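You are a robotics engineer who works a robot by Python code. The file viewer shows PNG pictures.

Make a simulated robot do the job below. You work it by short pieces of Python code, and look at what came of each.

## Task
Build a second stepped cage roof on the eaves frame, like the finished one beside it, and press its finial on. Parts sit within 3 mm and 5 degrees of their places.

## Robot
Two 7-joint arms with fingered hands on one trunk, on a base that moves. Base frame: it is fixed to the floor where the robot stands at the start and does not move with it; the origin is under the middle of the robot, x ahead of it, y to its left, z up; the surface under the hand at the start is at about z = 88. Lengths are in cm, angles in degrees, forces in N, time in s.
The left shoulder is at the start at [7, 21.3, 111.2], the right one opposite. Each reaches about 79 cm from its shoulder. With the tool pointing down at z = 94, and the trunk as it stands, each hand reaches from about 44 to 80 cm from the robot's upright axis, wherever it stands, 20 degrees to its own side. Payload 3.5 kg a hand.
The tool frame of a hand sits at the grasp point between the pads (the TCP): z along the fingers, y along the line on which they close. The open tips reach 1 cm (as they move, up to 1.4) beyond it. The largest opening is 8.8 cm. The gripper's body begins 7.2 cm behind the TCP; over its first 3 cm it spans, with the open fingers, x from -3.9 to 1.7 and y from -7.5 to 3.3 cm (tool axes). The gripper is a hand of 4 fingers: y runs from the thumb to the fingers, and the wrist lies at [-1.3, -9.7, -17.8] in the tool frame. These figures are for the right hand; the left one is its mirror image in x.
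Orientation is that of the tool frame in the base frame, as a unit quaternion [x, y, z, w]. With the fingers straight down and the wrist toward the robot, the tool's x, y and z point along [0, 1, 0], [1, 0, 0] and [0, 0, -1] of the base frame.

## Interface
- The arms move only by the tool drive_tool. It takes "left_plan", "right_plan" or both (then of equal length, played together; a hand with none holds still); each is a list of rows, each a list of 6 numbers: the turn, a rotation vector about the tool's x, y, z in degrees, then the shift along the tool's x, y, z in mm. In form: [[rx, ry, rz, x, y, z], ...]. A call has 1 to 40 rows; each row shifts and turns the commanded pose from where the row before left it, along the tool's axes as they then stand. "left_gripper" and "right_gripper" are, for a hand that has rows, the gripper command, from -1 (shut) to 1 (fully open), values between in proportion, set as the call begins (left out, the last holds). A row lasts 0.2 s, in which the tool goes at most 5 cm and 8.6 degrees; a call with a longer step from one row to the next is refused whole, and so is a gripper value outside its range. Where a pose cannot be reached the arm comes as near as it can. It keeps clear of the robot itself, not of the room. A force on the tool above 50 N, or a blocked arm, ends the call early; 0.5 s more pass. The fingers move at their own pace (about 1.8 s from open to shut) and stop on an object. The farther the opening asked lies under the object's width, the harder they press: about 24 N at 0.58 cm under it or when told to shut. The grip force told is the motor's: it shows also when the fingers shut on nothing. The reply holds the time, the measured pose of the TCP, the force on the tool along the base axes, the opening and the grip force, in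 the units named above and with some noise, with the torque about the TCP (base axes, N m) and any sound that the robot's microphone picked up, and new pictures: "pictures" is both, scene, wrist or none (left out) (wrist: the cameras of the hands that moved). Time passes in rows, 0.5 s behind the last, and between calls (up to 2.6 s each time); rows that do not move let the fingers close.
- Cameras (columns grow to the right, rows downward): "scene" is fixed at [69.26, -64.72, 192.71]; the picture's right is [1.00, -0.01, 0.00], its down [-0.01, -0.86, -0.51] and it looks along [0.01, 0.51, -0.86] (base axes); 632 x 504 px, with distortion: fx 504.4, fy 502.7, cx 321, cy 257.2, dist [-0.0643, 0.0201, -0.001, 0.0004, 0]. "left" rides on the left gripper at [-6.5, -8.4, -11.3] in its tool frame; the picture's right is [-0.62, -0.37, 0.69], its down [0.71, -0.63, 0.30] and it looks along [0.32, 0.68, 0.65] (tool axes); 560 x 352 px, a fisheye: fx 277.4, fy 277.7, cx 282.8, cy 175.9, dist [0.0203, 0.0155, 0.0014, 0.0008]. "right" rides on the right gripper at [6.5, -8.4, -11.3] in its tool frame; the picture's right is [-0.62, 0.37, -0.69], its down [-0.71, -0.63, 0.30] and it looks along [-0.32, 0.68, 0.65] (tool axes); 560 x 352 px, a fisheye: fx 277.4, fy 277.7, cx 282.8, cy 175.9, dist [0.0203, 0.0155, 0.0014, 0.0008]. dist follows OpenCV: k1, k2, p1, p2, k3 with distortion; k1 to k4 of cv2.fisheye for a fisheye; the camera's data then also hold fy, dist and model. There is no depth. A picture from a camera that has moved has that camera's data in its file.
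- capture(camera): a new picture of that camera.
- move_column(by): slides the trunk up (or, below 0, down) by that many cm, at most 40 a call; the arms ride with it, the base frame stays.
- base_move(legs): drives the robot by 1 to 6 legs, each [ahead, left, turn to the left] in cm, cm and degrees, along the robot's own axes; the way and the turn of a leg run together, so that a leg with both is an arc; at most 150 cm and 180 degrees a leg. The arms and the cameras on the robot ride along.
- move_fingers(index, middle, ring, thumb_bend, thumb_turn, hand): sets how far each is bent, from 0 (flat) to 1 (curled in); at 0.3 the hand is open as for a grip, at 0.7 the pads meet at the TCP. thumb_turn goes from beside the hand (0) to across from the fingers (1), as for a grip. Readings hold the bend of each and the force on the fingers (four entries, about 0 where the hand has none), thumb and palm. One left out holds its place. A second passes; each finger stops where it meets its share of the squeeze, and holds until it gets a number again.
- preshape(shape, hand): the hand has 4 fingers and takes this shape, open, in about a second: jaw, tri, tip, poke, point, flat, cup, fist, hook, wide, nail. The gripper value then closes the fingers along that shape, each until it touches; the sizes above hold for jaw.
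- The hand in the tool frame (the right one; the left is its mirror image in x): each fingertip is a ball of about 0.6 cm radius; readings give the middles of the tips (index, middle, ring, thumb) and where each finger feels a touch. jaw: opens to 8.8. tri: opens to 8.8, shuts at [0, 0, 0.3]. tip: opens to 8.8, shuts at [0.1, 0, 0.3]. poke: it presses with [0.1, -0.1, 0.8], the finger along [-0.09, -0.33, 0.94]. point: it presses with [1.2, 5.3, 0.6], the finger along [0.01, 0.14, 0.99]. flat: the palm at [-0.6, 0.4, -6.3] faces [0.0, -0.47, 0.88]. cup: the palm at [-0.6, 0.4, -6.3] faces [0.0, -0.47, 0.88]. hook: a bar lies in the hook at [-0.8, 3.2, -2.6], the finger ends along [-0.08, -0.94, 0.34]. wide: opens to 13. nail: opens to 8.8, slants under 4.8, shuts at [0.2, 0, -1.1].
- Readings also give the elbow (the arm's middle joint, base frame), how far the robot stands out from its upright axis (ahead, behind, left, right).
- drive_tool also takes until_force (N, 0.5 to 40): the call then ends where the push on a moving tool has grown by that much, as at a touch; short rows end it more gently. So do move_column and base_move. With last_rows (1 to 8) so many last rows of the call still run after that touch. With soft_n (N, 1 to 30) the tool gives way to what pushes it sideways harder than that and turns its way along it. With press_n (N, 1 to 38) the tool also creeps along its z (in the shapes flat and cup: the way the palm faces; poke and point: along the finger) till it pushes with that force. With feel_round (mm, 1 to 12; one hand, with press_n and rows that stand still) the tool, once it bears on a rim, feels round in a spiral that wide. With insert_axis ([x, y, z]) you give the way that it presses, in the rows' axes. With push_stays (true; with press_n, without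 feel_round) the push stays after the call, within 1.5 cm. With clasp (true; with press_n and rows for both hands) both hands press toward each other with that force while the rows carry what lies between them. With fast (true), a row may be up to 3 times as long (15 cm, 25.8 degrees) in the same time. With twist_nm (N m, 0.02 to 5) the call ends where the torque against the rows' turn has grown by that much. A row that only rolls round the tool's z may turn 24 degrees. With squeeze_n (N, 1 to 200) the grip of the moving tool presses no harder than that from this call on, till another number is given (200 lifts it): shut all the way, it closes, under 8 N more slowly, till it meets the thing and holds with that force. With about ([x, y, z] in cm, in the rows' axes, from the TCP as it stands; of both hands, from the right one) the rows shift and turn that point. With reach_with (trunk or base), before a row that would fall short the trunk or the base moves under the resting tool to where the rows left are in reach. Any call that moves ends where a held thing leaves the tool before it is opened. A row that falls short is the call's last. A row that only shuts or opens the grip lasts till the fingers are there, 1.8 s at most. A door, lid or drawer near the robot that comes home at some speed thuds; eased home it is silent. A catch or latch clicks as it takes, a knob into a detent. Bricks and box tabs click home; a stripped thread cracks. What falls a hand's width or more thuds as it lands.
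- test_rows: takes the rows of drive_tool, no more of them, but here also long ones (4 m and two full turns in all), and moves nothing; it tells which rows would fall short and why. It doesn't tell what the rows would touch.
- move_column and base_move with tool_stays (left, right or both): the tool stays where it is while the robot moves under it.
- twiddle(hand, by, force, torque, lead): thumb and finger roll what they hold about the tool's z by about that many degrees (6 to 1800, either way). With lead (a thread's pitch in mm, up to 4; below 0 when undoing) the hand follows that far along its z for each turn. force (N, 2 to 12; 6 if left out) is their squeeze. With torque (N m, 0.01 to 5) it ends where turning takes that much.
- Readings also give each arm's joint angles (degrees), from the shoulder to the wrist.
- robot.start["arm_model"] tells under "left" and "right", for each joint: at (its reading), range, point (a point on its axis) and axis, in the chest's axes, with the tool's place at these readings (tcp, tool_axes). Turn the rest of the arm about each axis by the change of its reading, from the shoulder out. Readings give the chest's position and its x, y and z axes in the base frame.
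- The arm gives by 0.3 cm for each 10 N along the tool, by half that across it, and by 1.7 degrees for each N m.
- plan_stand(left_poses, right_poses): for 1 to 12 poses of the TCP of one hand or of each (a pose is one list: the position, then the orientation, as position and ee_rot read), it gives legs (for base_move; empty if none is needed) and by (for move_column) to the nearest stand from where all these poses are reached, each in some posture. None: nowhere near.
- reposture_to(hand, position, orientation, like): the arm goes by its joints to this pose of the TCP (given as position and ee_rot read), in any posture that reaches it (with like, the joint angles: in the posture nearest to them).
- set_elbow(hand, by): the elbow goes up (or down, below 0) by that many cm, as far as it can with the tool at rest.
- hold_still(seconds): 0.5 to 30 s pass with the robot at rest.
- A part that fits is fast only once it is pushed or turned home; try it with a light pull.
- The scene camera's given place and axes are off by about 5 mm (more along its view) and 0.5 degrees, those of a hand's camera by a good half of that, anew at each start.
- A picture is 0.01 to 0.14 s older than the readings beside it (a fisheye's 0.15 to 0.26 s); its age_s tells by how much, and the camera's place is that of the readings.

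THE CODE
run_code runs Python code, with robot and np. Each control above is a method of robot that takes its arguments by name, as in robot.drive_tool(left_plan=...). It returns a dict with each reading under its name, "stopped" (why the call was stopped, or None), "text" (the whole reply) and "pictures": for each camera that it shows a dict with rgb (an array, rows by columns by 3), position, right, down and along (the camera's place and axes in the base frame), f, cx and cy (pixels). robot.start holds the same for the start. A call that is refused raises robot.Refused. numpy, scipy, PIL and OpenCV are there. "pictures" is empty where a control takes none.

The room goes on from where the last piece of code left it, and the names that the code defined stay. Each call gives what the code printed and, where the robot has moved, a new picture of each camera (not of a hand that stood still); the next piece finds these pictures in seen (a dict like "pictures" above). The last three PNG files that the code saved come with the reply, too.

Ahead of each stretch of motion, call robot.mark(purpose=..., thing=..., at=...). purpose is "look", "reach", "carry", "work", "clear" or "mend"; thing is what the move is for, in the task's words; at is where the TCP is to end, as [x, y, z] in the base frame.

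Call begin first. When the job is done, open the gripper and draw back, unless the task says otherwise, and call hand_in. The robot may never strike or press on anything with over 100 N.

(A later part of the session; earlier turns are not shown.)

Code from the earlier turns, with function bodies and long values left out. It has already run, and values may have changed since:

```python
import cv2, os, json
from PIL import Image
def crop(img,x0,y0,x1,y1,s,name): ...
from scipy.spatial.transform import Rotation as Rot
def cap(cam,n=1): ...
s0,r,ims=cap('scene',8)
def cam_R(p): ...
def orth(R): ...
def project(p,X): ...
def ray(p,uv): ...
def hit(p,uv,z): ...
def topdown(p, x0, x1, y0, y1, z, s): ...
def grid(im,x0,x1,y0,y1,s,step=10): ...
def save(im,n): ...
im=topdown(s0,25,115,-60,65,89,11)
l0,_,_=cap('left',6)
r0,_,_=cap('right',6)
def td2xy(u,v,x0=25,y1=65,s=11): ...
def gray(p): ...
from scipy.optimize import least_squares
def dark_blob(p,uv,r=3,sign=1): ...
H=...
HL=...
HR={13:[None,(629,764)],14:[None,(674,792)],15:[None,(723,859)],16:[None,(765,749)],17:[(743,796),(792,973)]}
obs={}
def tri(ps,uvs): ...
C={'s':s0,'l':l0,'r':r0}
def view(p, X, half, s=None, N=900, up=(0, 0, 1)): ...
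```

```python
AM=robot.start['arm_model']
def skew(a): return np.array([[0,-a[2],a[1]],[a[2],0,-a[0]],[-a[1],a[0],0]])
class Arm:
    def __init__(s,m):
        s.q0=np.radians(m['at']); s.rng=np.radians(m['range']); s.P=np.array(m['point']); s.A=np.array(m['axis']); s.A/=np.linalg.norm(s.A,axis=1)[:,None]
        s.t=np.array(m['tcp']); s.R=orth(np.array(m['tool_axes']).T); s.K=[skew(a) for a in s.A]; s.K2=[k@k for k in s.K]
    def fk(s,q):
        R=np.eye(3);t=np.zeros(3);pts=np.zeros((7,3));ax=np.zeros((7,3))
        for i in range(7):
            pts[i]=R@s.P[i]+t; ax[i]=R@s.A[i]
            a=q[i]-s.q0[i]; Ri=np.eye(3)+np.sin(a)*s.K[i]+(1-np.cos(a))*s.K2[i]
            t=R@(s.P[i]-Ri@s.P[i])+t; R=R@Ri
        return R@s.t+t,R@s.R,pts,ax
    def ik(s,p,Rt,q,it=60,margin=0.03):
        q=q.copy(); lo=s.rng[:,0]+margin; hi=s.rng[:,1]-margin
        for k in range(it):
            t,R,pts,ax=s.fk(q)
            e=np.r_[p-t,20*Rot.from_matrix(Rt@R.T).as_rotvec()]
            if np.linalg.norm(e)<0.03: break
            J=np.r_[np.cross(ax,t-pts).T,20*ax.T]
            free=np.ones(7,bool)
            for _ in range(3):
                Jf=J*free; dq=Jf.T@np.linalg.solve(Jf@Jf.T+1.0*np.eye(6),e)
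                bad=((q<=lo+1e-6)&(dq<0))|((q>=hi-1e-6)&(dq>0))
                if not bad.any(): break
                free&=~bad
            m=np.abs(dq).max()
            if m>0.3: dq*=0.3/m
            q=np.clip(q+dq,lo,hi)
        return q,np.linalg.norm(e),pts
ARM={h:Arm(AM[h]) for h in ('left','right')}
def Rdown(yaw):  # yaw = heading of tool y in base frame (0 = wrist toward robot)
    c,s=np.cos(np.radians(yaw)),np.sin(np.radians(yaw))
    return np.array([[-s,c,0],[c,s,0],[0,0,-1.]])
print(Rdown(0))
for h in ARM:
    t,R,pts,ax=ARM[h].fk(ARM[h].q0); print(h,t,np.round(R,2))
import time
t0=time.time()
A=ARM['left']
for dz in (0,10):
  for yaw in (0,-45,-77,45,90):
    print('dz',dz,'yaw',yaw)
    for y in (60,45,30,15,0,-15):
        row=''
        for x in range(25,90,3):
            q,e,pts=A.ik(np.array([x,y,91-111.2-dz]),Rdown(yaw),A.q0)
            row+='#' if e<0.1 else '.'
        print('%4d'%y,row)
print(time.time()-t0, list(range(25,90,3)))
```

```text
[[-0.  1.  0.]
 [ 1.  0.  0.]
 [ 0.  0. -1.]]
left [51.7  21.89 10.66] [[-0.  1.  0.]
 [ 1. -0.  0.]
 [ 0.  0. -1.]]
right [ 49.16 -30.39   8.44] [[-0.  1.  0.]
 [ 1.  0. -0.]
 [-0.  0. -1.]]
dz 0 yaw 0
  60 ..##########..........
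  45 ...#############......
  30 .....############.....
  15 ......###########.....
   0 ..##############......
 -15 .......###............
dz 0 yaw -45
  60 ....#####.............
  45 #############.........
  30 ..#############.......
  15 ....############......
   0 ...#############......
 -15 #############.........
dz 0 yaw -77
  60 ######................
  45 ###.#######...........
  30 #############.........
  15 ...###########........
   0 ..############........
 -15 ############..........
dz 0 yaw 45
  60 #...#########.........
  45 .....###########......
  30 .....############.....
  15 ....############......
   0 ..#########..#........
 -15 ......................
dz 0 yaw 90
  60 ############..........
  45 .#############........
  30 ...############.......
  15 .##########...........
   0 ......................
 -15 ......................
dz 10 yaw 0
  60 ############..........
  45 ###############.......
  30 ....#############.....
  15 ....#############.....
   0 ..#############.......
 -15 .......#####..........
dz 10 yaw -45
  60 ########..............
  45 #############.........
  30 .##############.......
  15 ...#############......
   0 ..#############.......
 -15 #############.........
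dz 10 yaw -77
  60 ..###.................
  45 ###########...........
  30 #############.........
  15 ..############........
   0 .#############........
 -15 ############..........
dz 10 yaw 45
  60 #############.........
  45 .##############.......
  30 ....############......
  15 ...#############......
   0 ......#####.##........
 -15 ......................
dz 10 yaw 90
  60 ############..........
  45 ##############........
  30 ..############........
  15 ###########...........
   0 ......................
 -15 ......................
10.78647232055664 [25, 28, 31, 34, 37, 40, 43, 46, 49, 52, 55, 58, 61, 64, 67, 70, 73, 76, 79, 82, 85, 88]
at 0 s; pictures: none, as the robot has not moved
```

```python
def adj(p,x):
    q=dict(p); R=orth(cam_R(p))@Rot.from_rotvec(np.radians(x[3:6])).as_matrix()
    q['position']=p['position']+orth(cam_R(p))@x[:3]; q['right'],q['down'],q['along']=R.T; return q
LAY={11:1,15:1,3:2,4:2,7:3,13:3,5:4,14:4,12:5,17:5,2:6,10:6,8:7,18:7,1:8,9:8,6:9,16:9}
# finished roof holes (scene crop)
FS={(-1,1):[(275,156),(263,190),(313,182),(303,218),(353,211),(345,249),(396,243),(387,281),None,(433,316)],
(1,1):[(871,238),(871,275),(824,256),(823,293),(773,271),(771,310),(722,290),(717,329),None,(660,349)],
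(-1,-1):[(149,812),(158,749),(209,748),(218,685),(270,685),(279,620),(334,618),(342,549),None,(406,480)],
(1,-1):[(811,915),(820,851),(769,836),(777,770),(724,752),(733,687),(679,669),(688,604),None,(640,516)]}
def view_inv(p,X,half,N,uv,up=(0,0,1)):
    X=np.array(X,float); d=X-p['position']; d/=np.linalg.norm(d)
    r=np.cross(d,up); r/=np.linalg.norm(r); dn=np.cross(d,r)
    a=(np.array(uv)/(N-1)*2-1)*half
    return project(p,X+a[0]*r+a[1]*dn)[0]
FR={(-1,1):[(216,922),(270,891),(258,818),(313,783),(302,709),(358,672),(346,599),(404,561),None,(452,450)],
(-1,-1):[None,(901,766),(885,698),(840,682),(823,614),(773,599),(758,529),(704,511),None,(635,421)],
(1,1):[None]*9+[(410,296)]}
fobs=[]
for c,v in FS.items():
    for i,t in enumerate(v):
        if t: fobs.append(('s',c,i+1,np.array([250+(t[0]+.5)/6-.5,300+(t[1]+.5)/6-.5])))
for c,v in FR.items():
    for i,t in enumerate(v):
        if t: fobs.append(('r',c,i+1,view_inv(r0,[72,-36,94],19,1100,t)))
ids=sorted(H)
def dirv(a): return np.array([np.cos(np.radians(a)),np.sin(np.radians(a)),0])
def unpack(x):
    return dict(cs=x[0:6],cl=x[6:12],cr=x[12:18],z=x[18],L1=x[19],st=x[20],fx=x[21],fy=x[22],fa=x[23],fz=x[24],th=x[25],b=x[26:].reshape(-1,3))
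def res(x):
    u=unpack(x); cams={'s':adj(s0,u['cs']),'l':adj(l0,u['cl']),'r':adj(r0,u['cr'])}; R=[]
    Lk=lambda k:u['L1']-u['st']*(k-1)
    for (c,k,e),uv in obs.items():
        b=u['b'][ids.index(k)]
        X=np.array([b[0],b[1],u['z']])+(e*2-1)*Lk(LAY[k])/2*dirv(b[2])
        R+=list((project(cams[c],X)[0]-uv)/0.15)
    for c,s,k,uv in fobs:
        a,b=(Lk(k+1),Lk(k)) if k%2 else (Lk(k),Lk(k+1))
        X=np.array([u['fx'],u['fy'],u['fz']+u['th']*(k-1)])+s[0]*a/2*dirv(u['fa'])+s[1]*b/2*dirv(u['fa']+90)
        R+=list((project(cams[c],X)[0]-uv)/(0.4 if k<10 else 1.5))
    R+=list(u['cs']/[.5,.5,.8,.5,.5,.5])+list(u['cl']/.3)+list(u['cr']/.3)
    return np.array(R)
x0=np.r_[np.zeros(18),90.4,23.4,1.8,73,-36,-10,91.5,1.0]
for k in ids:
    a=hit(s0,obs[('s',k,0)],90.4)[0]; b=hit(s0,obs[('s',k,1)],90.4)[0]
    x0=np.r_[x0,((a+b)/2)[:2],np.degrees(np.arctan2(*(b-a)[[1,0]]))]
sol=least_squares(res,x0,loss='soft_l1'); U=unpack(sol.x)
np.set_printoptions(suppress=True,precision=3,linewidth=160)
sd=np.sqrt(np.diag(np.linalg.inv(sol.jac.T@sol.jac)))
for k,v in U.items(): print(k,v,unpack(sd)[k] if k!='b' else '')
print(np.sqrt(np.mean(sol.fun**2)))
```

```text
cs [-0.174 -0.073 -0.014 -0.067 -0.175 -0.087] [0.34  0.273 0.592 0.068 0.128 0.176]
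cl [ 0.05   0.116  0.008  0.066  0.162 -0.142] [0.238 0.281 0.231 0.157 0.14  0.134]
cr [ 0.151 -0.055  0.085 -0.206  0.137 -0.126] [0.256 0.231 0.215 0.177 0.172 0.157]
z 90.85307269243133 0.3893616020852932
L1 23.133732576535827 0.16293443796518306
st 1.7809806511512682 0.012887845942694254
fx 72.42682048884903 0.29244519402492347
fy -35.37137925109162 0.2954663198338194
fa -9.054988801982137 0.20724908233941855
fz 92.04795990316306 0.3812724244234641
th 1.2029787799489324 0.014258603846453706
b [[ 36.32   39.744 -77.468]
 [ 41.168  21.246 -76.483]
 [ 43.492  26.991 -73.488]
 [ 48.837  35.777 -55.862]
 [ 56.822  34.127 -74.879]
 [ 57.663  21.535  18.866]
 [ 64.72   28.678 -82.936]
 [ 70.717  27.888 -79.283]
 [ 67.29   44.159  12.969]
 [ 71.22   52.813  16.71 ]
 [ 65.261  14.041  13.424]
 [ 84.083  15.737 -76.153]
 [ 78.047   3.878 -76.194]
 [ 82.379   0.561 -77.504]
 [ 85.92   -2.7   -76.603]
 [ 90.627  -0.272 -70.077]
 [ 92.474 -16.168 -74.808]
 [ 97.005 -39.275 -95.808]] 
0.41815833252424495
at 0 s; pictures: none, as the robot has not moved
```

```python
B={k:U['b'][i].copy() for i,k in enumerate(ids)}
def quat(R): return list(Rot.from_matrix(R).as_quat())
def pose(p,yaw): return list(map(float,p))+quat(Rdown(yaw))
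TA=13.3; eu=dirv(TA); ev=dirv(TA+90)
FC=np.array([60.6,-3.6,0])
def q(l=None,r=None):
    kw={}
    if l: kw['left_poses']=l
    if r: kw['right_poses']=r
    a=robot.plan_stand(**kw); print(a['text'])
q(r=[pose([86,-2.7,90.5],13.3)])
q(l=[pose([86,-2.7,90.5],13.3)])
q(r=[pose([86,-2.7,90.5],13.3),pose(FC+10.8*eu+[0,0,92],13.3)],l=[pose([65.3,14,90.5],-76.7),pose(FC-10.8*eu+[0,0,92],13.3)])
q(r=[pose([90.6,-.3,90.5],20),pose([92.5,-16,90.5],15),pose(FC-10.8*eu+[0,0,92],13.3)])
q(r=[pose([97,-39,90.5],-6)])
q(l=[pose([71.2,52.8,90.5],-73)])
q(l=[pose([71.2,52.8,90.5],107)])
save(cv2.resize(r0['rgb'],None,fx=2.5,fy=2.5,interpolation=cv2.INTER_CUBIC),'a.png')
save(cv2.resize(s0['rgb'],None,fx=2.2,fy=2.2,interpolation=cv2.INTER_CUBIC),'b.png')
```

```text
legs: [[22.5, 15.0, 0.0]]
by: 0.0
legs: [[30.0, 0.0, 0.0]]
by: 0.0
legs: [[30.0, -15.0, 0.0], [0.0, 0.0, 15.0]]
by: -20.0
legs: [[22.5, -30.0, 0.0], [0.0, 0.0, 60.0]]
by: 0.0
legs: [[37.5, 0.0, 0.0]]
by: 0.0
legs: [[30.0, 7.5, 0.0]]
by: 0.0
legs: [[22.5, 7.5, 0.0]]
by: 0.0
at 0 s; pictures: scene, a.png, b.png
```

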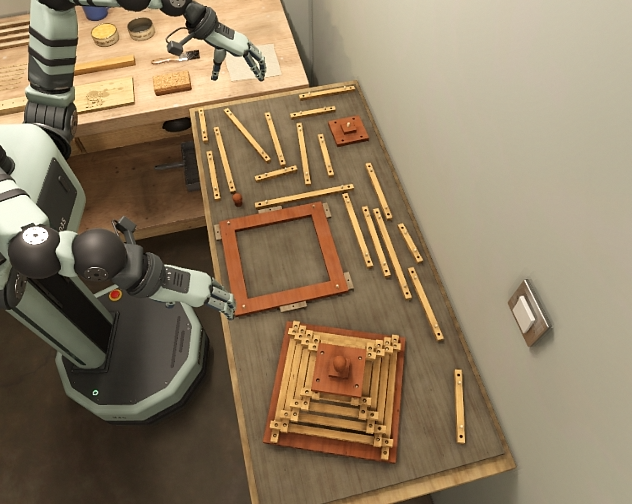

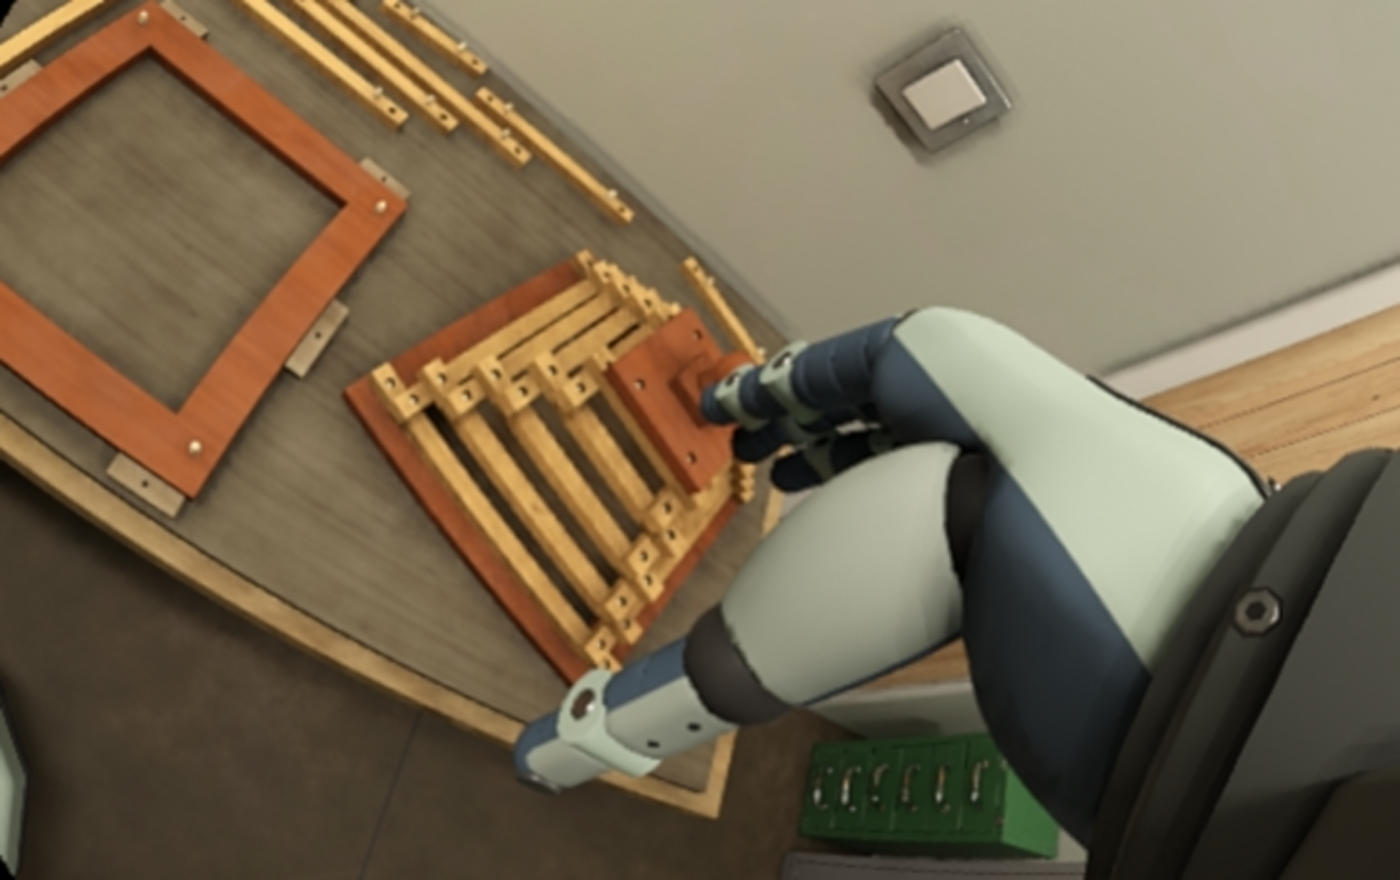

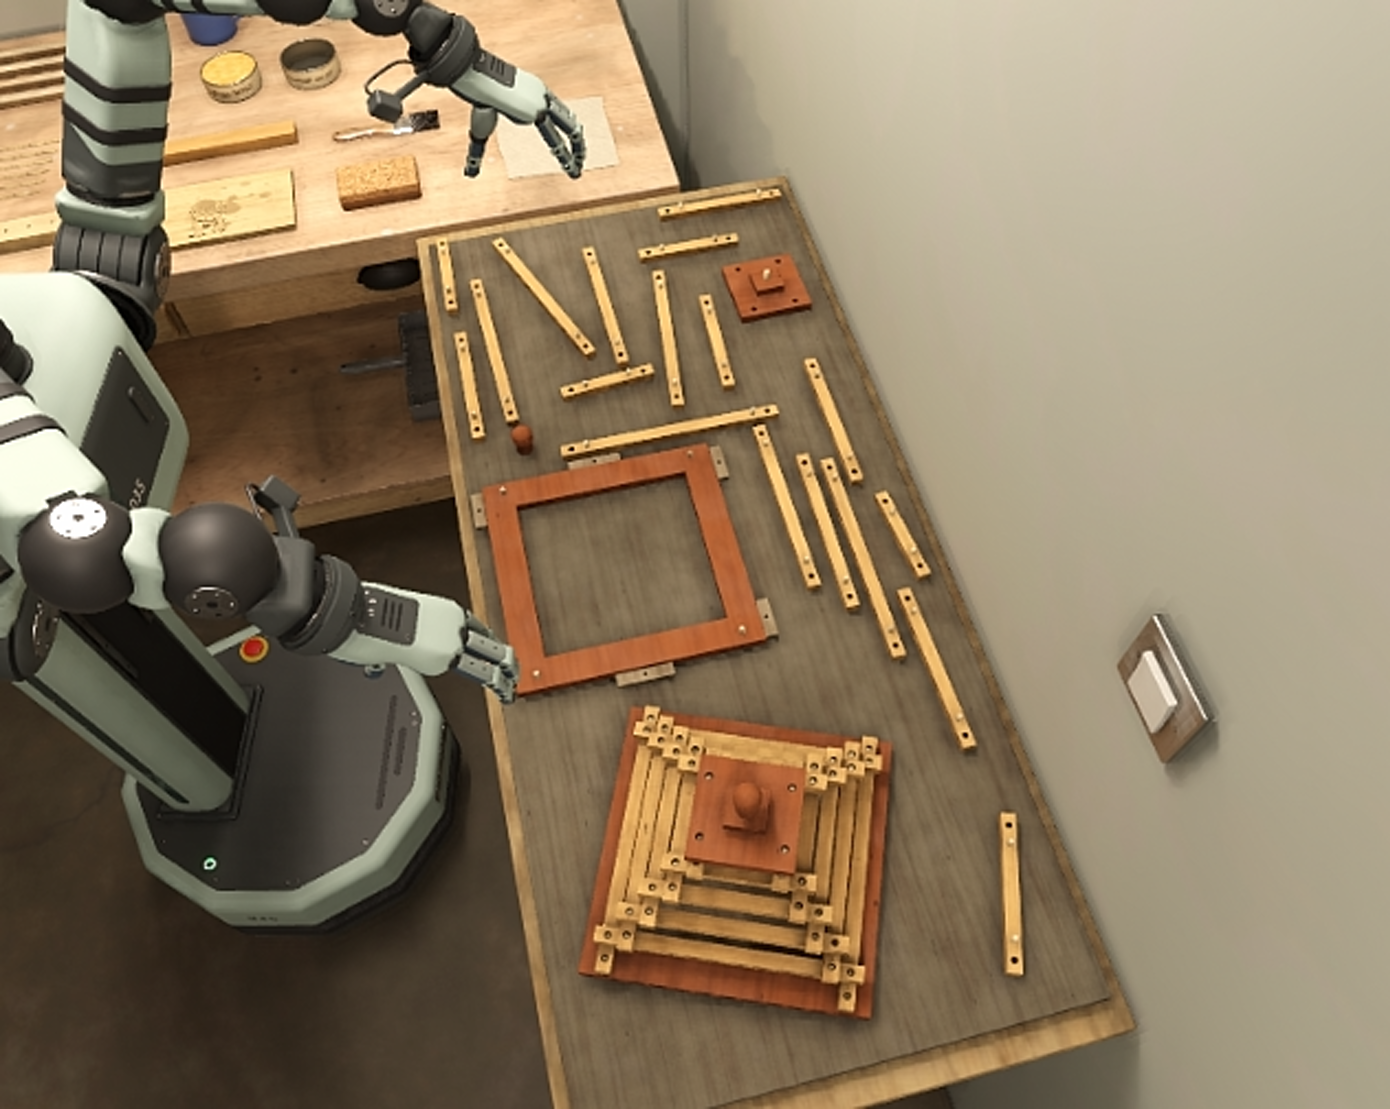

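```python
ST=robot.start
def cur(h,r=None):
    r=r or ST
    return np.array(r[h+'_position'],float),Rot.from_quat(r[h+'_ee_rot']).as_matrix()
def rows_between(poses):
    rows=[]
    for (p0,R0),(p1,R1) in zip(poses[:-1],poses[1:]):
        rows.append([float(a) for a in np.r_[np.degrees(Rot.from_matrix(R0.T@R1).as_rotvec()),10*R0.T@(p1-p0)]])
    return rows
t0=time.time()
for tgt,yaw in (([70,0,81],0),([30,0,81],0),([45,-10,81],0),([40,-10,81],-90)):
    r=robot.test_rows(left_plan=rows_between([cur('left'),(np.array(tgt)+[0,0,15.],Rdown(yaw)),(np.array(tgt,float),Rdown(yaw))]))
    print({k:v for k,v in r.items()}, time.time()-t0)
for z in (0,15,25,30):
    print(z,hit(s0,[[461/2.2,760/2.2],[445/2.2,750/2.2],[122/2.2,800/2.2],[260/2.2,925/2.2]],z))
# table corners and wall switch
print(hit(s0,[[417/2.2,240/2.2],[787/2.2,177/2.2],[1137/2.2,1025/2.2]],89.3)@np.array([eu,ev]).T)
print(tri([s0,r0],[np.array([1152,690])/2.2,np.array([944,95])/2.5]))
```

```text
{'stopped': None, 'text': 'every row is in reach\nleft fingertips at the last pose, as now bent (base frame): [[74.9, -0.6, 80.8], [75.0, 0.8, 80.7], [75.0, 2.2, 81.0], [65.0, -0.1, 80.9]]', 'every row is in reach': '', 'left fingertips at the last pose, as now bent (base frame)': [[74.9, -0.6, 80.8], [75.0, 0.8, 80.7], [75.0, 2.2, 81.0], [65.0, -0.1, 80.9]], 'pictures': {}} 0.09272980690002441
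{'stopped': None, 'text': "left hand would fall short: row 1, 2 (row 1: the arm would meet the robot's body; short by 3.5 cm and 0.0 degrees; the last pose is in reach with the trunk moved by 5.0 cm; with reach_with the robot looks for a place from which the rows are in reach)\nleft fingertips at the last pose, as now bent (base frame): [[34.9, -0.5, 80.8], [35.0, 0.9, 80.7], [35.0, 2.3, 81.0], [25.0, 0.0, 80.9]]", 'left hand would fall short': "row 1, 2 (row 1: the arm would meet the robot's body; short by 3.5 cm and 0.0 degrees; the last pose is in reach with the trunk moved by 5.0 cm; with reach_with the robot looks for a place from which the rows are in reach)", 'left fingertips at the last pose, as now bent (base frame)': [[34.9, -0.5, 80.8], [35.0, 0.9, 80.7], [35.0, 2.3, 81.0], [25.0, 0.0, 80.9]], 'pictures': {}} 0.34830355644226074
{'stopped': None, 'text': 'every row is in reach\nleft fingertips at the last pose, as now bent (base frame): [[49.8, -10.5, 80.8], [49.9, -9.1, 80.7], [50.0, -7.7, 81.0], [39.9, -10.0, 80.9]]', 'every row is in reach': '', 'left fingertips at the last pose, as now bent (base frame)': [[49.8, -10.5, 80.8], [49.9, -9.1, 80.7], [50.0, -7.7, 81.0], [39.9, -10.0, 80.9]], 'pictures': {}} 0.5608103275299072
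{'stopped': None, 'text': 'every row is in reach\nleft fingertips at the last pose, as now bent (base frame): [[39.4, -14.9, 80.8], [40.8, -15.0, 80.7], [42.2, -15.0, 81.0], [40.0, -5.0, 80.9]]', 'every row is in reach': '', 'left fingertips at the last pose, as now bent (base frame)': [[39.4, -14.9, 80.8], [40.8, -15.0, 80.7], [42.2, -15.0, 81.0], [40.0, -5.0, 80.9]], 'pictures': {}} 0.6546237468719482
0 [[ 24.952   8.338   0.   ]
 [ 21.787  10.313   0.   ]
 [-36.771   0.656   0.   ]
 [ -6.95  -21.711   0.   ]]
15 [[ 28.4     2.652  15.   ]
 [ 25.482   4.472  15.   ]
 [-28.518  -4.432  15.   ]
 [ -1.018 -25.059  15.   ]]
25 [[ 30.7    -1.139  25.   ]
 [ 27.945   0.579  25.   ]
 [-23.016  -7.825  25.   ]
 [  2.936 -27.291  25.   ]]
30 [[ 31.849  -3.035  30.   ]
 [ 29.177  -1.368  30.   ]
 [-20.265  -9.521  30.   ]
 [  4.914 -28.407  30.   ]]
[[ 42.072  38.752]
 [ 93.097  38.702]
 [ 92.793 -74.505]]
(array([102.011, -32.152, 119.407]), [array([-0.01, -0.02]), array([0.04, 0.  ])])
at 0 s; pictures: scene
```

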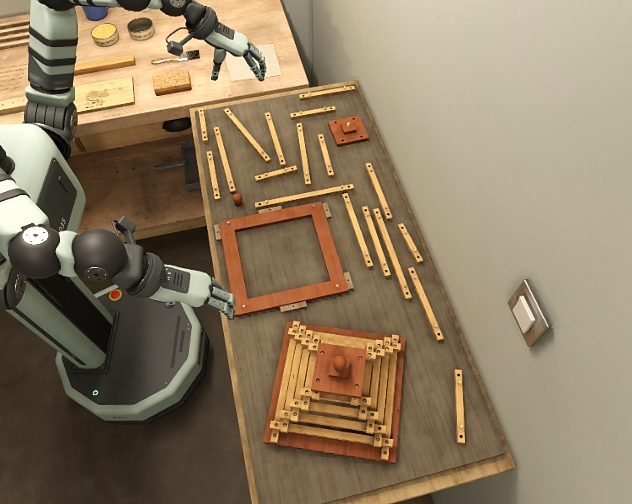

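```python
def ok_rel(h,x,y,z,yaw):
    p=np.array([x-0.4,y+0.14,z],float)
    r=robot.test_rows(**{h+'_plan':rows_between([cur(h),(p+[0,0,10.],Rdown(yaw)),(p,Rdown(yaw))])})
    t=r['text']
    return '#' if t.startswith('every') else ('b' if 'body' in t else '.')
t0=time.time()
xs=list(range(28,80,4))
for dz in (12,):
  for yaw in (0,-90):
    print('dz',dz,'yaw',yaw,xs)
    for y in (50,40,30,20,10,0,-10,-20):
        print('%4d'%y,''.join(ok_rel('left',x,y,90.5-dz,yaw) for x in xs))
print(time.time()-t0)
```

```text
dz 12 yaw 0 [28, 32, 36, 40, 44, 48, 52, 56, 60, 64, 68, 72, 76]
  50 ...#######...
  40 ..#########..
  30 ...#########.
  20 ....########.
  10 ...#########.
   0 .##########..
 -10 bbb######.bb.
 -20 bbbbbbbbbbbbb
dz 12 yaw -90 [28, 32, 36, 40, 44, 48, 52, 56, 60, 64, 68, 72, 76]
  50 ..####.......
  40 #.######.....
  30 #########....
  20 #########....
  10 .########....
   0 #########....
 -10 ########.....
 -20 #######......
41.20776724815369
at 0 s; pictures: scene
```

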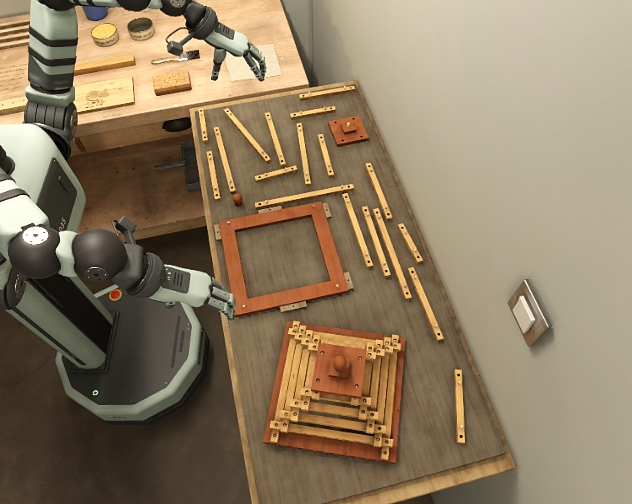

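```python
UV=np.array([eu,ev])
def uv(p): return UV[:,:2]@np.array(p)[:2]
def xy(u,v,z=0): return u*eu+v*ev+[0,0,z]
for k in ids: print(k,LAY[k],uv(B[k]),round((B[k][2]-TA)%180-90,1))
def mir(h,x,y,z,yaw):
    return ok_rel(h,x,y,z,yaw)
t0=time.time()
xs=[28,30,32,34,36,38,40,42,66,68,70,72,74]
for dz in (4,10,16):
    print('dz',dz,xs)
    for y in (45,33,5,0,-4):
        print('%4d'%y,''.join(ok_rel('left',x,y,90.5-dz,0) for x in xs))
print(time.time()-t0)
```

```text
1 8 [44.489 30.323] -0.8
2 6 [44.952 11.206] 0.2
3 2 [48.535 16.262] 3.2
4 2 [55.758 23.582] 20.8
5 4 [63.149 20.14 ] 1.8
6 9 [61.071  7.692] -84.4
7 3 [69.581 13.02 ] -6.2
8 7 [75.236 10.872] -2.6
9 8 [75.644 27.494] 89.7
10 6 [81.459 35.012] -86.6
11 1 [66.741 -1.349] -89.9
12 5 [85.449 -4.028] 0.5
13 3 [ 76.846 -14.181] 0.5
14 4 [ 80.298 -18.405] -0.8
15 1 [ 82.995 -22.393] 0.1
16 9 [ 88.133 -21.113] 6.6
17 5 [ 86.274 -37.008] 1.9
18 7 [ 85.368 -60.538] -19.1
dz 4 [28, 30, 32, 34, 36, 38, 40, 42, 66, 68, 70, 72, 74]
  45 .......####..
  33 .....########
   5 ....#########
   0 .bb#########.
  -4 bbb#######bb.
dz 10 [28, 30, 32, 34, 36, 38, 40, 42, 66, 68, 70, 72, 74]
  45 .....#####...
  33 .....#######.
   5 ....########.
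   0 ..b########..
  -4 bbb######....
dz 16 [28, 30, 32, 34, 36, 38, 40, 42, 66, 68, 70, 72, 74]
  45 ...######....
  33 ....#######..
   5 ...########..
   0 ..########...
  -4 bbbb#####....
37.07671403884888
at 0 s; pictures: scene
```

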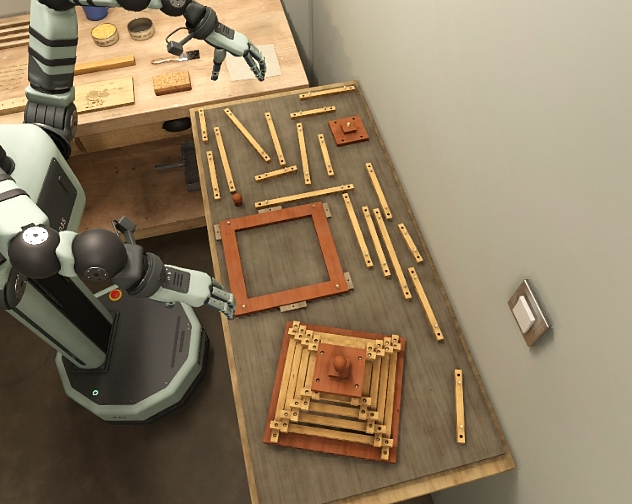

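```python
ps=[robot.capture(camera='right')['pictures']['right'] for i in range(5)]
for p in ps: print(p['position'],p['right'],p['along'],p['age_s'])
from scipy.spatial.transform import Slerp
LOG=[]
def upd(r):
    global ST
    if 'left_position' in r: ST=r
    LOG.append({k:v for k,v in r.items() if k!='pictures'})
    return r
def yaw_of(R): return np.degrees(np.arctan2(R[1,1],R[0,1]))
def tilt_of(R): return np.degrees(Rot.from_matrix(Rdown(yaw_of(R)).T@R).as_rotvec())[:2]
def show(h,r=None):
    r=r or ST; p,R=cur(h,r)
    print(h,'t',r.get('clock'),'p',p,'uv',uv(p),'yaw %.2f'%yaw_of(R),'tilt',tilt_of(R),'F',r[h+'_wrist_force'],'T',r[h+'_ft_torque'],'gap',r[h+'_finger_gap'],'grip',r[h+'_grasp_force'],'ff',r[h+'_finger forces'],'stop',r['stopped'])
def path(start,wps,vl=3.6,va=7.8,rad=4.0,ramp=3,endslow=None):
    P=[start[0]]+[np.array(w[0],float) for w in wps]; Rs=[start[1]]+[w[1] for w in wps]
    n=len(P); sl=Slerp(np.arange(n),Rot.from_matrix(np.array(Rs)))
    P=np.array(P); L=np.linalg.norm(np.diff(P,axis=0),axis=1)+1e-9
    def lin(t): 
        i=min(int(t),n-2); return P[i]+(t-i)*(P[i+1]-P[i])
    ts=np.linspace(0,n-1,200*(n-1)+1); pts=np.array([lin(t) for t in ts])
    for i in range(1,n-1):
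        a=min(rad,L[i-1]*0.5)/L[i-1]; b=min(rad,L[i]*0.5)/L[i]
        m=(ts>=i-a)&(ts<=i+b); s=((ts[m]-(i-a))/(a+b))[:,None]
        pts[m]=(1-s)**2*lin(i-a)+2*s*(1-s)*P[i]+s**2*lin(i+b)
    rs=sl(ts); dl=np.linalg.norm(np.diff(pts,axis=0),axis=1); da=np.degrees((rs[:-1].inv()*rs[1:]).magnitude())
    v=np.full(len(dl),vl)
    if endslow:
        rem=np.cumsum(dl[::-1])[::-1]; v=np.minimum(vl,endslow+0.45*rem)
    c=np.r_[0,np.cumsum(np.maximum(dl/v,da/va)+1e-12)]
    for N in range(1,200):
        w=np.minimum(1,np.minimum(np.arange(1,N+1),np.arange(N,0,-1))/ramp)
        if w.sum()>=c[-1]: break
    s=np.cumsum(w)/w.sum()*c[-1]; tt=np.clip(np.interp(s,c,ts),0,n-1)
    out=[start]+[(np.array([np.interp(t,ts,pts[:,j]) for j in range(3)]),sl(t).as_matrix()) for t in tt]
    return rows_between(out)
def gval(gap): return float(np.clip(2*gap/8.8-1,-1,1))
def drive(plans,grips={},test=True,**kw):
    n=max(len(v) for v in plans.values())
    a={h+'_plan':v+[[0.]*6]*(n-len(v)) for h,v in plans.items()}
    if test:
        t=robot.test_rows(**a)['text']
        if not t.startswith('every'): raise RuntimeError(t)
    for h,g in grips.items():
        if g is not None: a[h+'_gripper']=g
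    r=upd(robot.drive_tool(**a,**kw))
    for h in plans: show(h)
    return r
def move(h,wps,grip=None,kw={},**pk):
    return drive({h:path(cur(h),wps,**pk)},{h:grip},**kw)
def base_to(u,v,hd,**kw):
    x,y,h0=ST['robot x, y, heading']; d=xy(u,v)-[x,y,0]; dh=hd-h0; m=h0+dh/2
    k=1/np.sinc(np.radians(dh)/2/np.pi)
    leg=[float(k*d@dirv(m)),float(k*d@dirv(m+90)),float(dh)]
    r=upd(robot.base_move(legs=[leg],**kw)); b=r['robot x, y, heading']; print('leg',np.round(leg,1),'base',b,uv(b),r['stopped']); return r
print(np.array(path(cur('right'),[([60,-20,110],Rdown(10)),([60,-20,95],Rdown(13))],endslow=0.6)))
```

```text
[ 41.36 -23.73 130.66] [ 0.37  -0.62   0.692] [ 0.682 -0.325 -0.655] 0.232
[ 41.36 -23.73 130.66] [ 0.37  -0.62   0.692] [ 0.682 -0.325 -0.655] 0.232
[ 41.36 -23.73 130.66] [ 0.37  -0.62   0.692] [ 0.682 -0.325 -0.655] 0.232
[ 41.36 -23.73 130.66] [ 0.37  -0.62   0.692] [ 0.682 -0.325 -0.655] 0.232
[ 41.36 -23.73 130.66] [ 0.37  -0.62   0.692] [ 0.682 -0.325 -0.655] 0.232
[[-0.011 -0.001 -0.685  7.122  7.045  6.363]
 [-0.022 -0.002 -1.37  14.076 14.256 12.728]
 [-0.033 -0.003 -2.055 20.597 21.875 19.1  ]
 [-0.033 -0.003 -2.055 19.801 22.588 19.112]
 [-0.034 -0.003 -2.11  18.813 23.07  19.506]
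 [-0.028 -0.002 -1.949 12.821 16.959 28.043]
 [ 0.     0.    -0.713  2.905  4.124 34.982]
 [ 0.     0.    -0.712  0.     0.    35.603]
 [ 0.     0.    -0.584  0.     0.    29.195]
 [ 0.     0.    -0.374  0.     0.    18.715]
 [ 0.     0.    -0.24   0.     0.    11.992]
 [ 0.     0.    -0.11   0.     0.     5.494]
 [ 0.     0.    -0.044  0.     0.     2.194]]
at 0 s; pictures: none, as the robot has not moved
```

```python
robot.mark(purpose='reach',thing='first-layer batten (23.4 cm, far side)',at=[85.9,-2.7,90.0])
r=base_to(14,-17.5,TA)
r=upd(robot.move_column(by=5))
print(r['text'])
```

```text
leg [ 16.4 -16.   13.3] base [18.45, -14.16, 12.6] [ 14.698 -18.025] None
clock: 3.6
left_position: [64.2, 18.83, 126.48]
left_ee_rot: [0.624, 0.782, -0.001, -0.001]
left_wrist_force: [-0.4, 1.1, -0.7]
left_ft_torque: [0.0, 0.01, 0.01]
left_finger_gap: 8.76
left_grasp_force: 0.0
left_shape: jaw
left_bend: [0.3, 0.3, 0.3, 0.3, 0.97]
left_finger forces: [0.0, 0.0, 0.0, 0.0, 0.1, 0.0]
left_fingertips: [[-0.48, 4.98, 0.15], [0.93, 5.01, 0.29], [2.3, 5.05, 0.02], [0.01, -4.94, 0.1]]
left_joint angles: [163.4, 24.1, 39.9, 85.0, 59.4, -35.4, -34.2]
left_elbow: [27.8, 20.59, 142.21]
right_position: [73.4, -32.84, 124.29]
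right_ee_rot: [0.624, 0.781, -0.002, -0.001]
right_wrist_force: [0.4, 0.6, 0.6]
right_ft_torque: [0.0, -0.02, -0.04]
right_finger_gap: 8.76
right_grasp_force: 0.1
right_shape: jaw
right_bend: [0.3, 0.3, 0.3, 0.3, 0.97]
right_finger forces: [0.1, 0.0, 0.0, 0.0, 0.0, 0.0]
right_fingertips: [[0.47, 4.83, 0.2], [-0.9, 5.02, 0.28], [-2.27, 5.06, -0.04], [0.03, -4.99, 0.08]]
right_joint angles: [164.2, -12.4, -46.6, 93.2, -54.0, -34.5, 12.2]
right_elbow: [38.25, -26.88, 143.88]
trunk travel left (down, up): [-72.5, 11.5]
robot x, y, heading: [18.45, -14.16, 12.6]
stands out: [58.8, 26.5, 39.4, 37.0]
chest position: [18.4, -14.25, 116.04]
chest axes: [[0.975, 0.222, -0.0029], [-0.222, 0.975, -0.0003], [0.0028, 0.001, 1.0]]
at 4 s; pictures: scene, right, left
```

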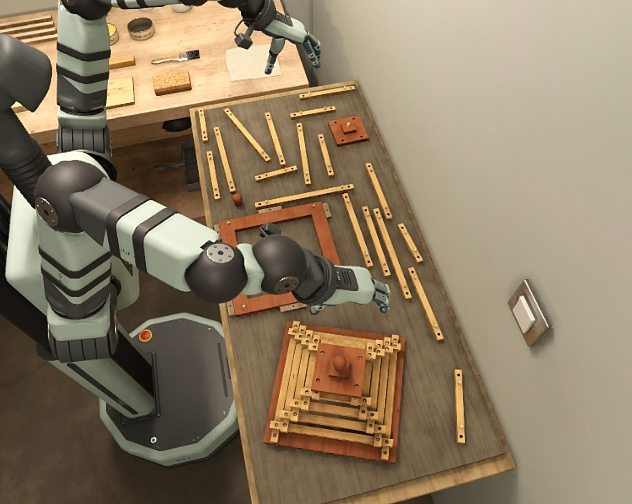

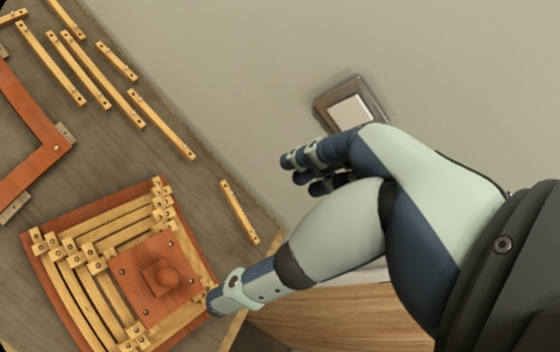

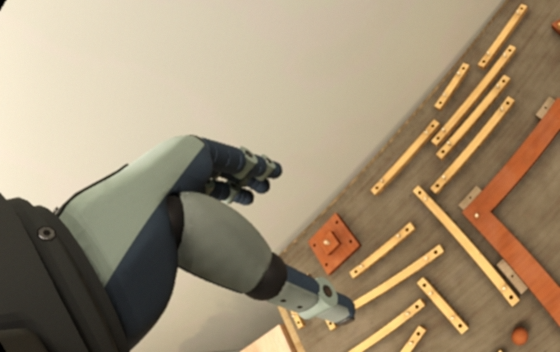

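```python
VIEWS=[('scene',s0),('left',l0),('right',r0)]
def snap(c,n=2,keep=True):
    p,_,_=cap(c,n); p['cam']=c; p['tool']=cur(c) if c!='scene' else None; p['t']=ST['clock']
    if keep: VIEWS.append((c,p))
    return p
l1=snap('left'); r1=snap('right')
b=B[15]
r=move('right',[([b[0]-1.5,b[1]-1,108],Rdown(b[2]+90)),([b[0],b[1],99],Rdown(b[2]+90))],grip=gval(2.6))
print(ST['right_fingertips'],ST['right_joint angles'])
r2=snap('right')
save(cv2.resize(r2['rgb'],None,fx=2.5,fy=2.5,interpolation=cv2.INTER_CUBIC),'a.png')
```

```text
right t 7.7 p [85.68 -2.72 99.34] uv [ 82.756 -22.358] yaw 13.24 tilt [-0.213 -0.269] F [-0.1, 0.7, 0.9] T [0.02, -0.01, -0.01] gap 2.71 grip 0.0 ff [0.1, 0.0, 0.0, 0.0, 0.0, 0.1] stop None
[[0.47, 1.86, 0.28], [-0.9, 1.87, 0.26], [-2.32, 1.95, -0.06], [0.0, -2.02, 0.27]] [122.5, -18.2, 5.4, 59.7, 7.4, -25.4, 14.1]
at 8 s; pictures: scene, right, a.png
```

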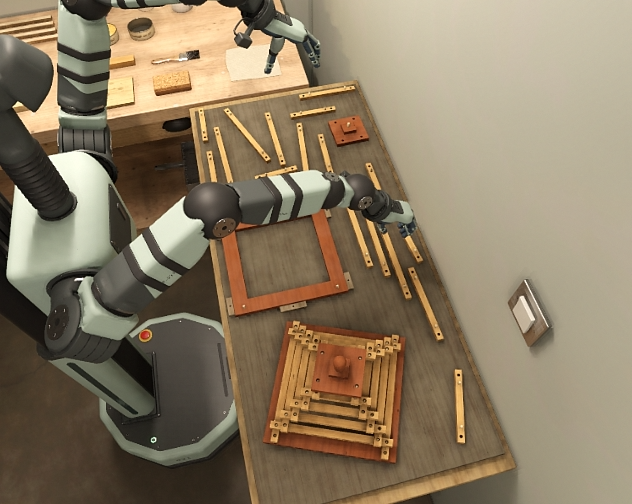

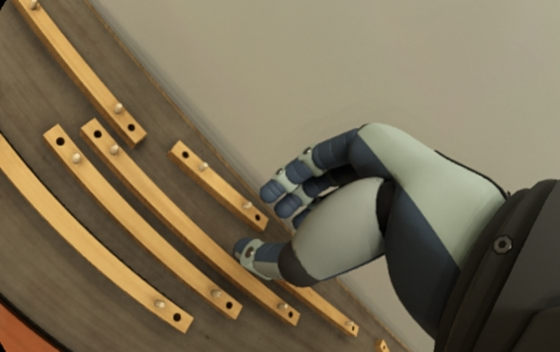

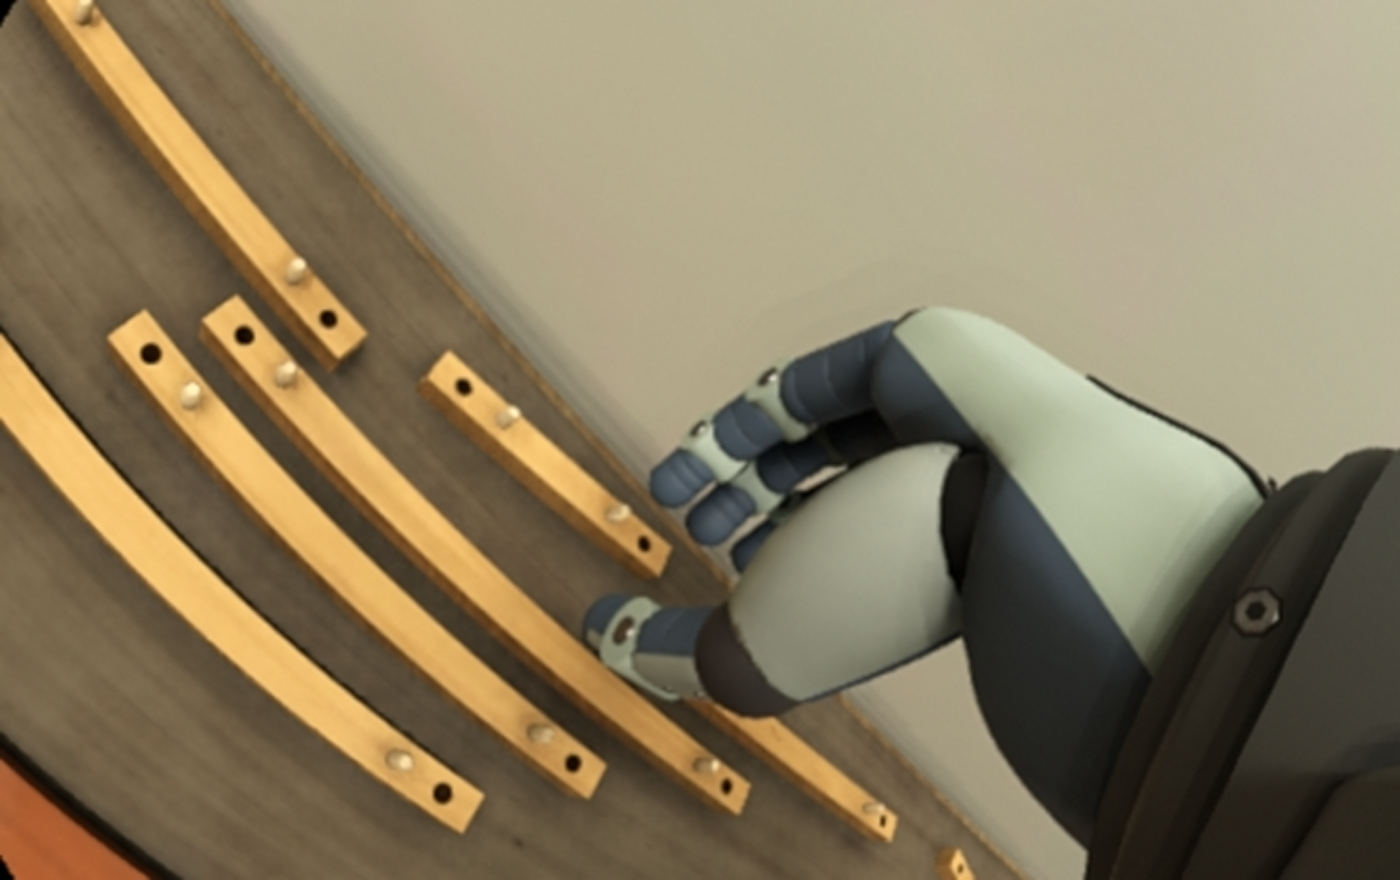

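```python
def patch(p,X,ax,half=1.0,s=40,ay=None):
    # plane patch centred on X with axes ax, ay
    ay=np.cross([0,0,1.],ax) if ay is None else ay
    t=np.arange(-half,half+1e-9,1/s); A,Bb=np.meshgrid(t,t)
    W=np.array(X)+A.reshape(-1,1)*ax+Bb.reshape(-1,1)*ay
    u=project(p,W).astype(np.float32); n=len(t)
    ok=(u[:,0].min()>1)&(u[:,0].max()<p['rgb'].shape[1]-2)&(u[:,1].min()>1)&(u[:,1].max()<p['rgb'].shape[0]-2)
    return cv2.remap(p['f32'],u[:,0].reshape(n,n),u[:,1].reshape(n,n),cv2.INTER_CUBIC),t,ok,ay
def find_hole(p,X,ax,search=0.7,ay=None,rh=0.33):
    s=40
    if not patch(p,X,ax,0.55,4,ay)[2]: return None
    im,t,ok,ay=patch(p,X,ax,search+0.75,s,ay); g=im[...,0]
    k=np.arange(-26,27)/s; rr=np.hypot(*np.meshgrid(k,k))
    inner=(rr<rh*0.8)*1.; ring=((rr>rh+0.1)&(rr<0.62))*1.
    a=cv2.filter2D(g,-1,inner/inner.sum()); b=cv2.filter2D(g,-1,ring/ring.sum())
    sc=(b-a); m=np.abs(t)<=search; sc[~m,:]=-1e3; sc[:,~m]=-1e3
    j,i=np.unravel_index(np.argmax(sc),sc.shape)
    c=np.array([t[i],t[j]]); A,Bb=np.meshgrid(t,t)
    rg=g[(np.hypot(A-c[0],Bb-c[1])>0.48)&(np.hypot(A-c[0],Bb-c[1])<0.58)]
    hi=np.median(rg); lo=g[np.hypot(A-c[0],Bb-c[1])<0.2].min()
    if sc[j,i]<25 or np.percentile(rg,8)<lo+0.55*(hi-lo): return None
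    for it in range(4):
        w=np.clip((hi-g)/(hi-lo)-0.3,0,0.4)*(np.hypot(A-c[0],Bb-c[1])<0.52)
        c=np.array([(w*A).sum(),(w*Bb).sum()])/w.sum()
    W=np.array(X)+c[0]*ax+c[1]*ay
    return project(p,W)[0],c,np.sqrt(w.sum()/0.4/np.pi)/s,hi
CAL={'scene':U['cs'].copy(),'left':U['cl'].copy(),'right':U['cr'].copy()}
G=dict(z=U['z'],L1=U['L1'],st=U['st'])
Lk=lambda k:G['L1']-G['st']*(k-1)
def cp(c,p): return adj(p,CAL[c])
LOOSE=set(ids)
OBS=[]  # (view index,k,e,uv,sigma)
def harvest(vi,search=0.7,verbose=False):
    c,p=VIEWS[vi]; q=cp(c,p); n=0
    OBS[:]=[o for o in OBS if o[0]!=vi]
    for k in LOOSE:
        for e in (0,1):
            X=np.array([*B[k][:2],G['z']])+(e*2-1)*Lk(LAY[k])/2*dirv(B[k][2])
            d=X-q['position']; D=np.linalg.norm(d)
            if d@q['along']<0.3*D or -d[2]/D<0.4 or (c!='scene' and D>62): continue
            f=find_hole(q,X,dirv(B[k][2]),search)
            if f and f[3]>150:
                OBS.append((vi,k,e,f[0],0.15)); n+=1
                if verbose: print(k,e,f[1],round(f[2],3),round(f[3]))
    return n
for vi in range(len(VIEWS)): print(vi,VIEWS[vi][0],harvest(vi,0.8,vi==5))
def bundle(fixL=False):
    vs=sorted({o[0] for o in OBS}); nv=len(vs); cs=['scene','left','right']
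    O={vi:[o for o in OBS if o[0]==vi] for vi in vs}
    def res(x):
        R=[]; b=x[21:21+54].reshape(18,3); pv=x[75:].reshape(nv,6)
        for j,vi in enumerate(vs):
            c,p=VIEWS[vi]; q=adj(p,x[cs.index(c)*6:][:6]+pv[j])
            kk=np.array([o[1] for o in O[vi]]); ee=np.array([o[2] for o in O[vi]]); bb=b[kk-1]
            L=(x[19]-x[20]*(np.array([LAY[k] for k in kk])-1))*(ee-0.5)
            X=np.stack([bb[:,0]+L*np.cos(np.radians(bb[:,2])),bb[:,1]+L*np.sin(np.radians(bb[:,2])),np.full(len(kk),x[18])],1)
            R.append(((project(q,X)-np.array([o[3] for o in O[vi]]))/0.15).ravel())
            R.append(pv[j]/(1e-3 if c=='scene' else np.array([.04,.04,.04,.1,.1,.1])))
        R+=[x[:6]/[.5,.5,.8,.5,.5,.5],x[6:18]/.3,(b-np.array([B[k] for k in ids])).ravel()/5]
        if fixL: R.append([(x[19]-23.4)/1e-3,(x[20]-1.8)/1e-4])
        return np.concatenate(R)
    x0=np.r_[np.concatenate([CAL[c] for c in cs]),G['z'],G['L1'],G['st'],np.concatenate([B[k] for k in ids]),np.zeros(6*nv)]
    so=least_squares(res,x0,loss='soft_l1',f_scale=2); x=so.x
    sd=np.sqrt(np.diag(np.linalg.inv(so.jac.T@so.jac)))
    for i,c in enumerate(cs): CAL[c]=x[6*i:6*i+6]; print(c,CAL[c],sd[6*i:6*i+6])
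    G.update(z=x[18],L1=x[19],st=x[20]); print(G,sd[18:21])
    for i,k in enumerate(ids): B[k]=x[21+3*i:24+3*i]
    print('rms',np.sqrt(np.mean(so.fun**2)),'max',np.abs(so.fun).max(),'cost',so.cost); print(x[75:].reshape(nv,6))
bundle()
```

```text
0 scene 35
1 left 19
2 right 2
3 left 20
4 right 12
12 1 [0.134 0.282] 0.29 228
13 1 [0.092 0.301] 0.299 226
14 0 [0.136 0.304] 0.297 241
14 1 [0.088 0.305] 0.291 206
15 0 [0.119 0.3  ] 0.292 238
15 1 [0.051 0.282] 0.277 199
16 0 [0.126 0.265] 0.287 243
16 1 [0.112 0.224] 0.281 195
17 1 [0.031 0.259] 0.273 226
5 right 9
scene [-0.022 -0.037 -0.253 -0.072 -0.153  0.038] [0.272 0.237 0.266 0.071 0.094 0.115]
left [-0.143  0.14   0.154  0.112  0.25  -0.058] [0.191 0.193 0.194 0.121 0.129 0.11 ]
right [ 0.012 -0.037  0.017 -0.256  0.254 -0.001] [0.198 0.197 0.194 0.123 0.091 0.101]
{'z': np.float64(90.68163037767584), 'L1': np.float64(23.218479792759013), 'st': np.float64(1.7867976147561455)} [0.22  0.042 0.004]
rms 0.3219585678073368 max 1.5397319901842366 cost 15.19505394509196
[[-0.    -0.    -0.    -0.    -0.     0.   ]
 [ 0.002 -0.006  0.019  0.007 -0.005 -0.003]
 [ 0.007  0.001  0.004 -0.02   0.049  0.022]
 [-0.005  0.009 -0.016  0.005  0.031 -0.003]
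 [ 0.     0.007  0.005 -0.023 -0.011 -0.007]
 [-0.008 -0.008 -0.009  0.017 -0.011 -0.015]]
at 8 s; pictures: none, as the robot has not moved
```

```python
q=cp('right',r2)
def hole_xy(k,e,inset=0): return np.array([*B[k][:2],G['z']])+(e*2-1)*(Lk(LAY[k])/2-inset)*dirv(B[k][2])
save(view(q,hole_xy(15,0,1.0),4,N=900),'a.png')
im,t,ok,ay=patch(q,[*B[15][:2],G['z']],dirv(B[15][2]+90),14,40)
save(np.clip(im[::-1,300:900],0,255).astype(np.uint8),'b.png')
for v in (6,3,0,-3,-6):
    row=im[int((14+v)*40)-8:int((14+v)*40)+8,:,0].mean(0)
    d=np.gradient(cv2.GaussianBlur(row[None],(0,0),1.0)[0])
    pk=[(round(t[i],2),round(d[i],1)) for i in range(1,len(d)-1) if abs(d[i])>4 and abs(d[i])>=abs(d[i-1]) and abs(d[i])>abs(d[i+1]) and -8<t[i]<2]
    print(v,[(float(a),float(b)) for a,b in pk])
for k in (13,14,15,16,11): print(k,B[k],uv(B[k]))
print((q['position']-[*B[15][:2],G['z']])@UV.T)
```

```text
6 [(-6.85, 25.600000381469727), (-5.42, -35.20000076293945), (-5.27, 8.100000381469727), (-3.37, 20.799999237060547), (-1.95, -25.299999237060547), (-1.12, 6.599999904632568), (-0.7, 18.100000381469727), (0.7, -17.899999618530273)]
3 [(-6.82, 21.5), (-5.42, -31.600000381469727), (-5.25, 6.300000190734863), (-3.4, 20.600000381469727), (-2.0, -23.399999618530273), (-1.12, 6.400000095367432), (-0.7, 17.5), (0.7, -17.5)]
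0 [(-6.8, 20.200000762939453), (-6.17, 5.800000190734863), (-5.82, -9.699999809265137), (-5.67, 7.199999809265137), (-5.4, -26.0), (-5.22, 6.400000095367432), (-3.45, 17.100000381469727), (-2.05, -22.200000762939453), (-1.12, 4.0), (-0.7, 16.0), (0.7, -14.600000381469727)]
-3 [(-3.5, 12.300000190734863), (-3.05, -4.900000095367432), (-2.07, -15.800000190734863), (-1.12, 5.400000095367432), (-0.72, 13.0), (0.73, -13.399999618530273)]
-6 [(-6.67, 15.100000381469727), (-3.55, 12.699999809265137), (-2.15, -13.899999618530273), (-0.7, 11.899999618530273), (0.7, -14.5), (1.05, 8.300000190734863), (1.3, -4.699999809265137)]
13 [ 78.29    3.935 -76.358] [ 77.095 -14.181]
14 [ 82.634   0.584 -77.633] [ 80.552 -18.442]
15 [ 86.176  -2.686 -76.755] [ 83.247 -22.439]
16 [ 90.893  -0.261 -70.441] [ 88.395 -21.164]
11 [65.458 14.159 13.282] [66.96 -1.28]
[-8.837  6.784]
at 8 s; pictures: a.png, b.png
```

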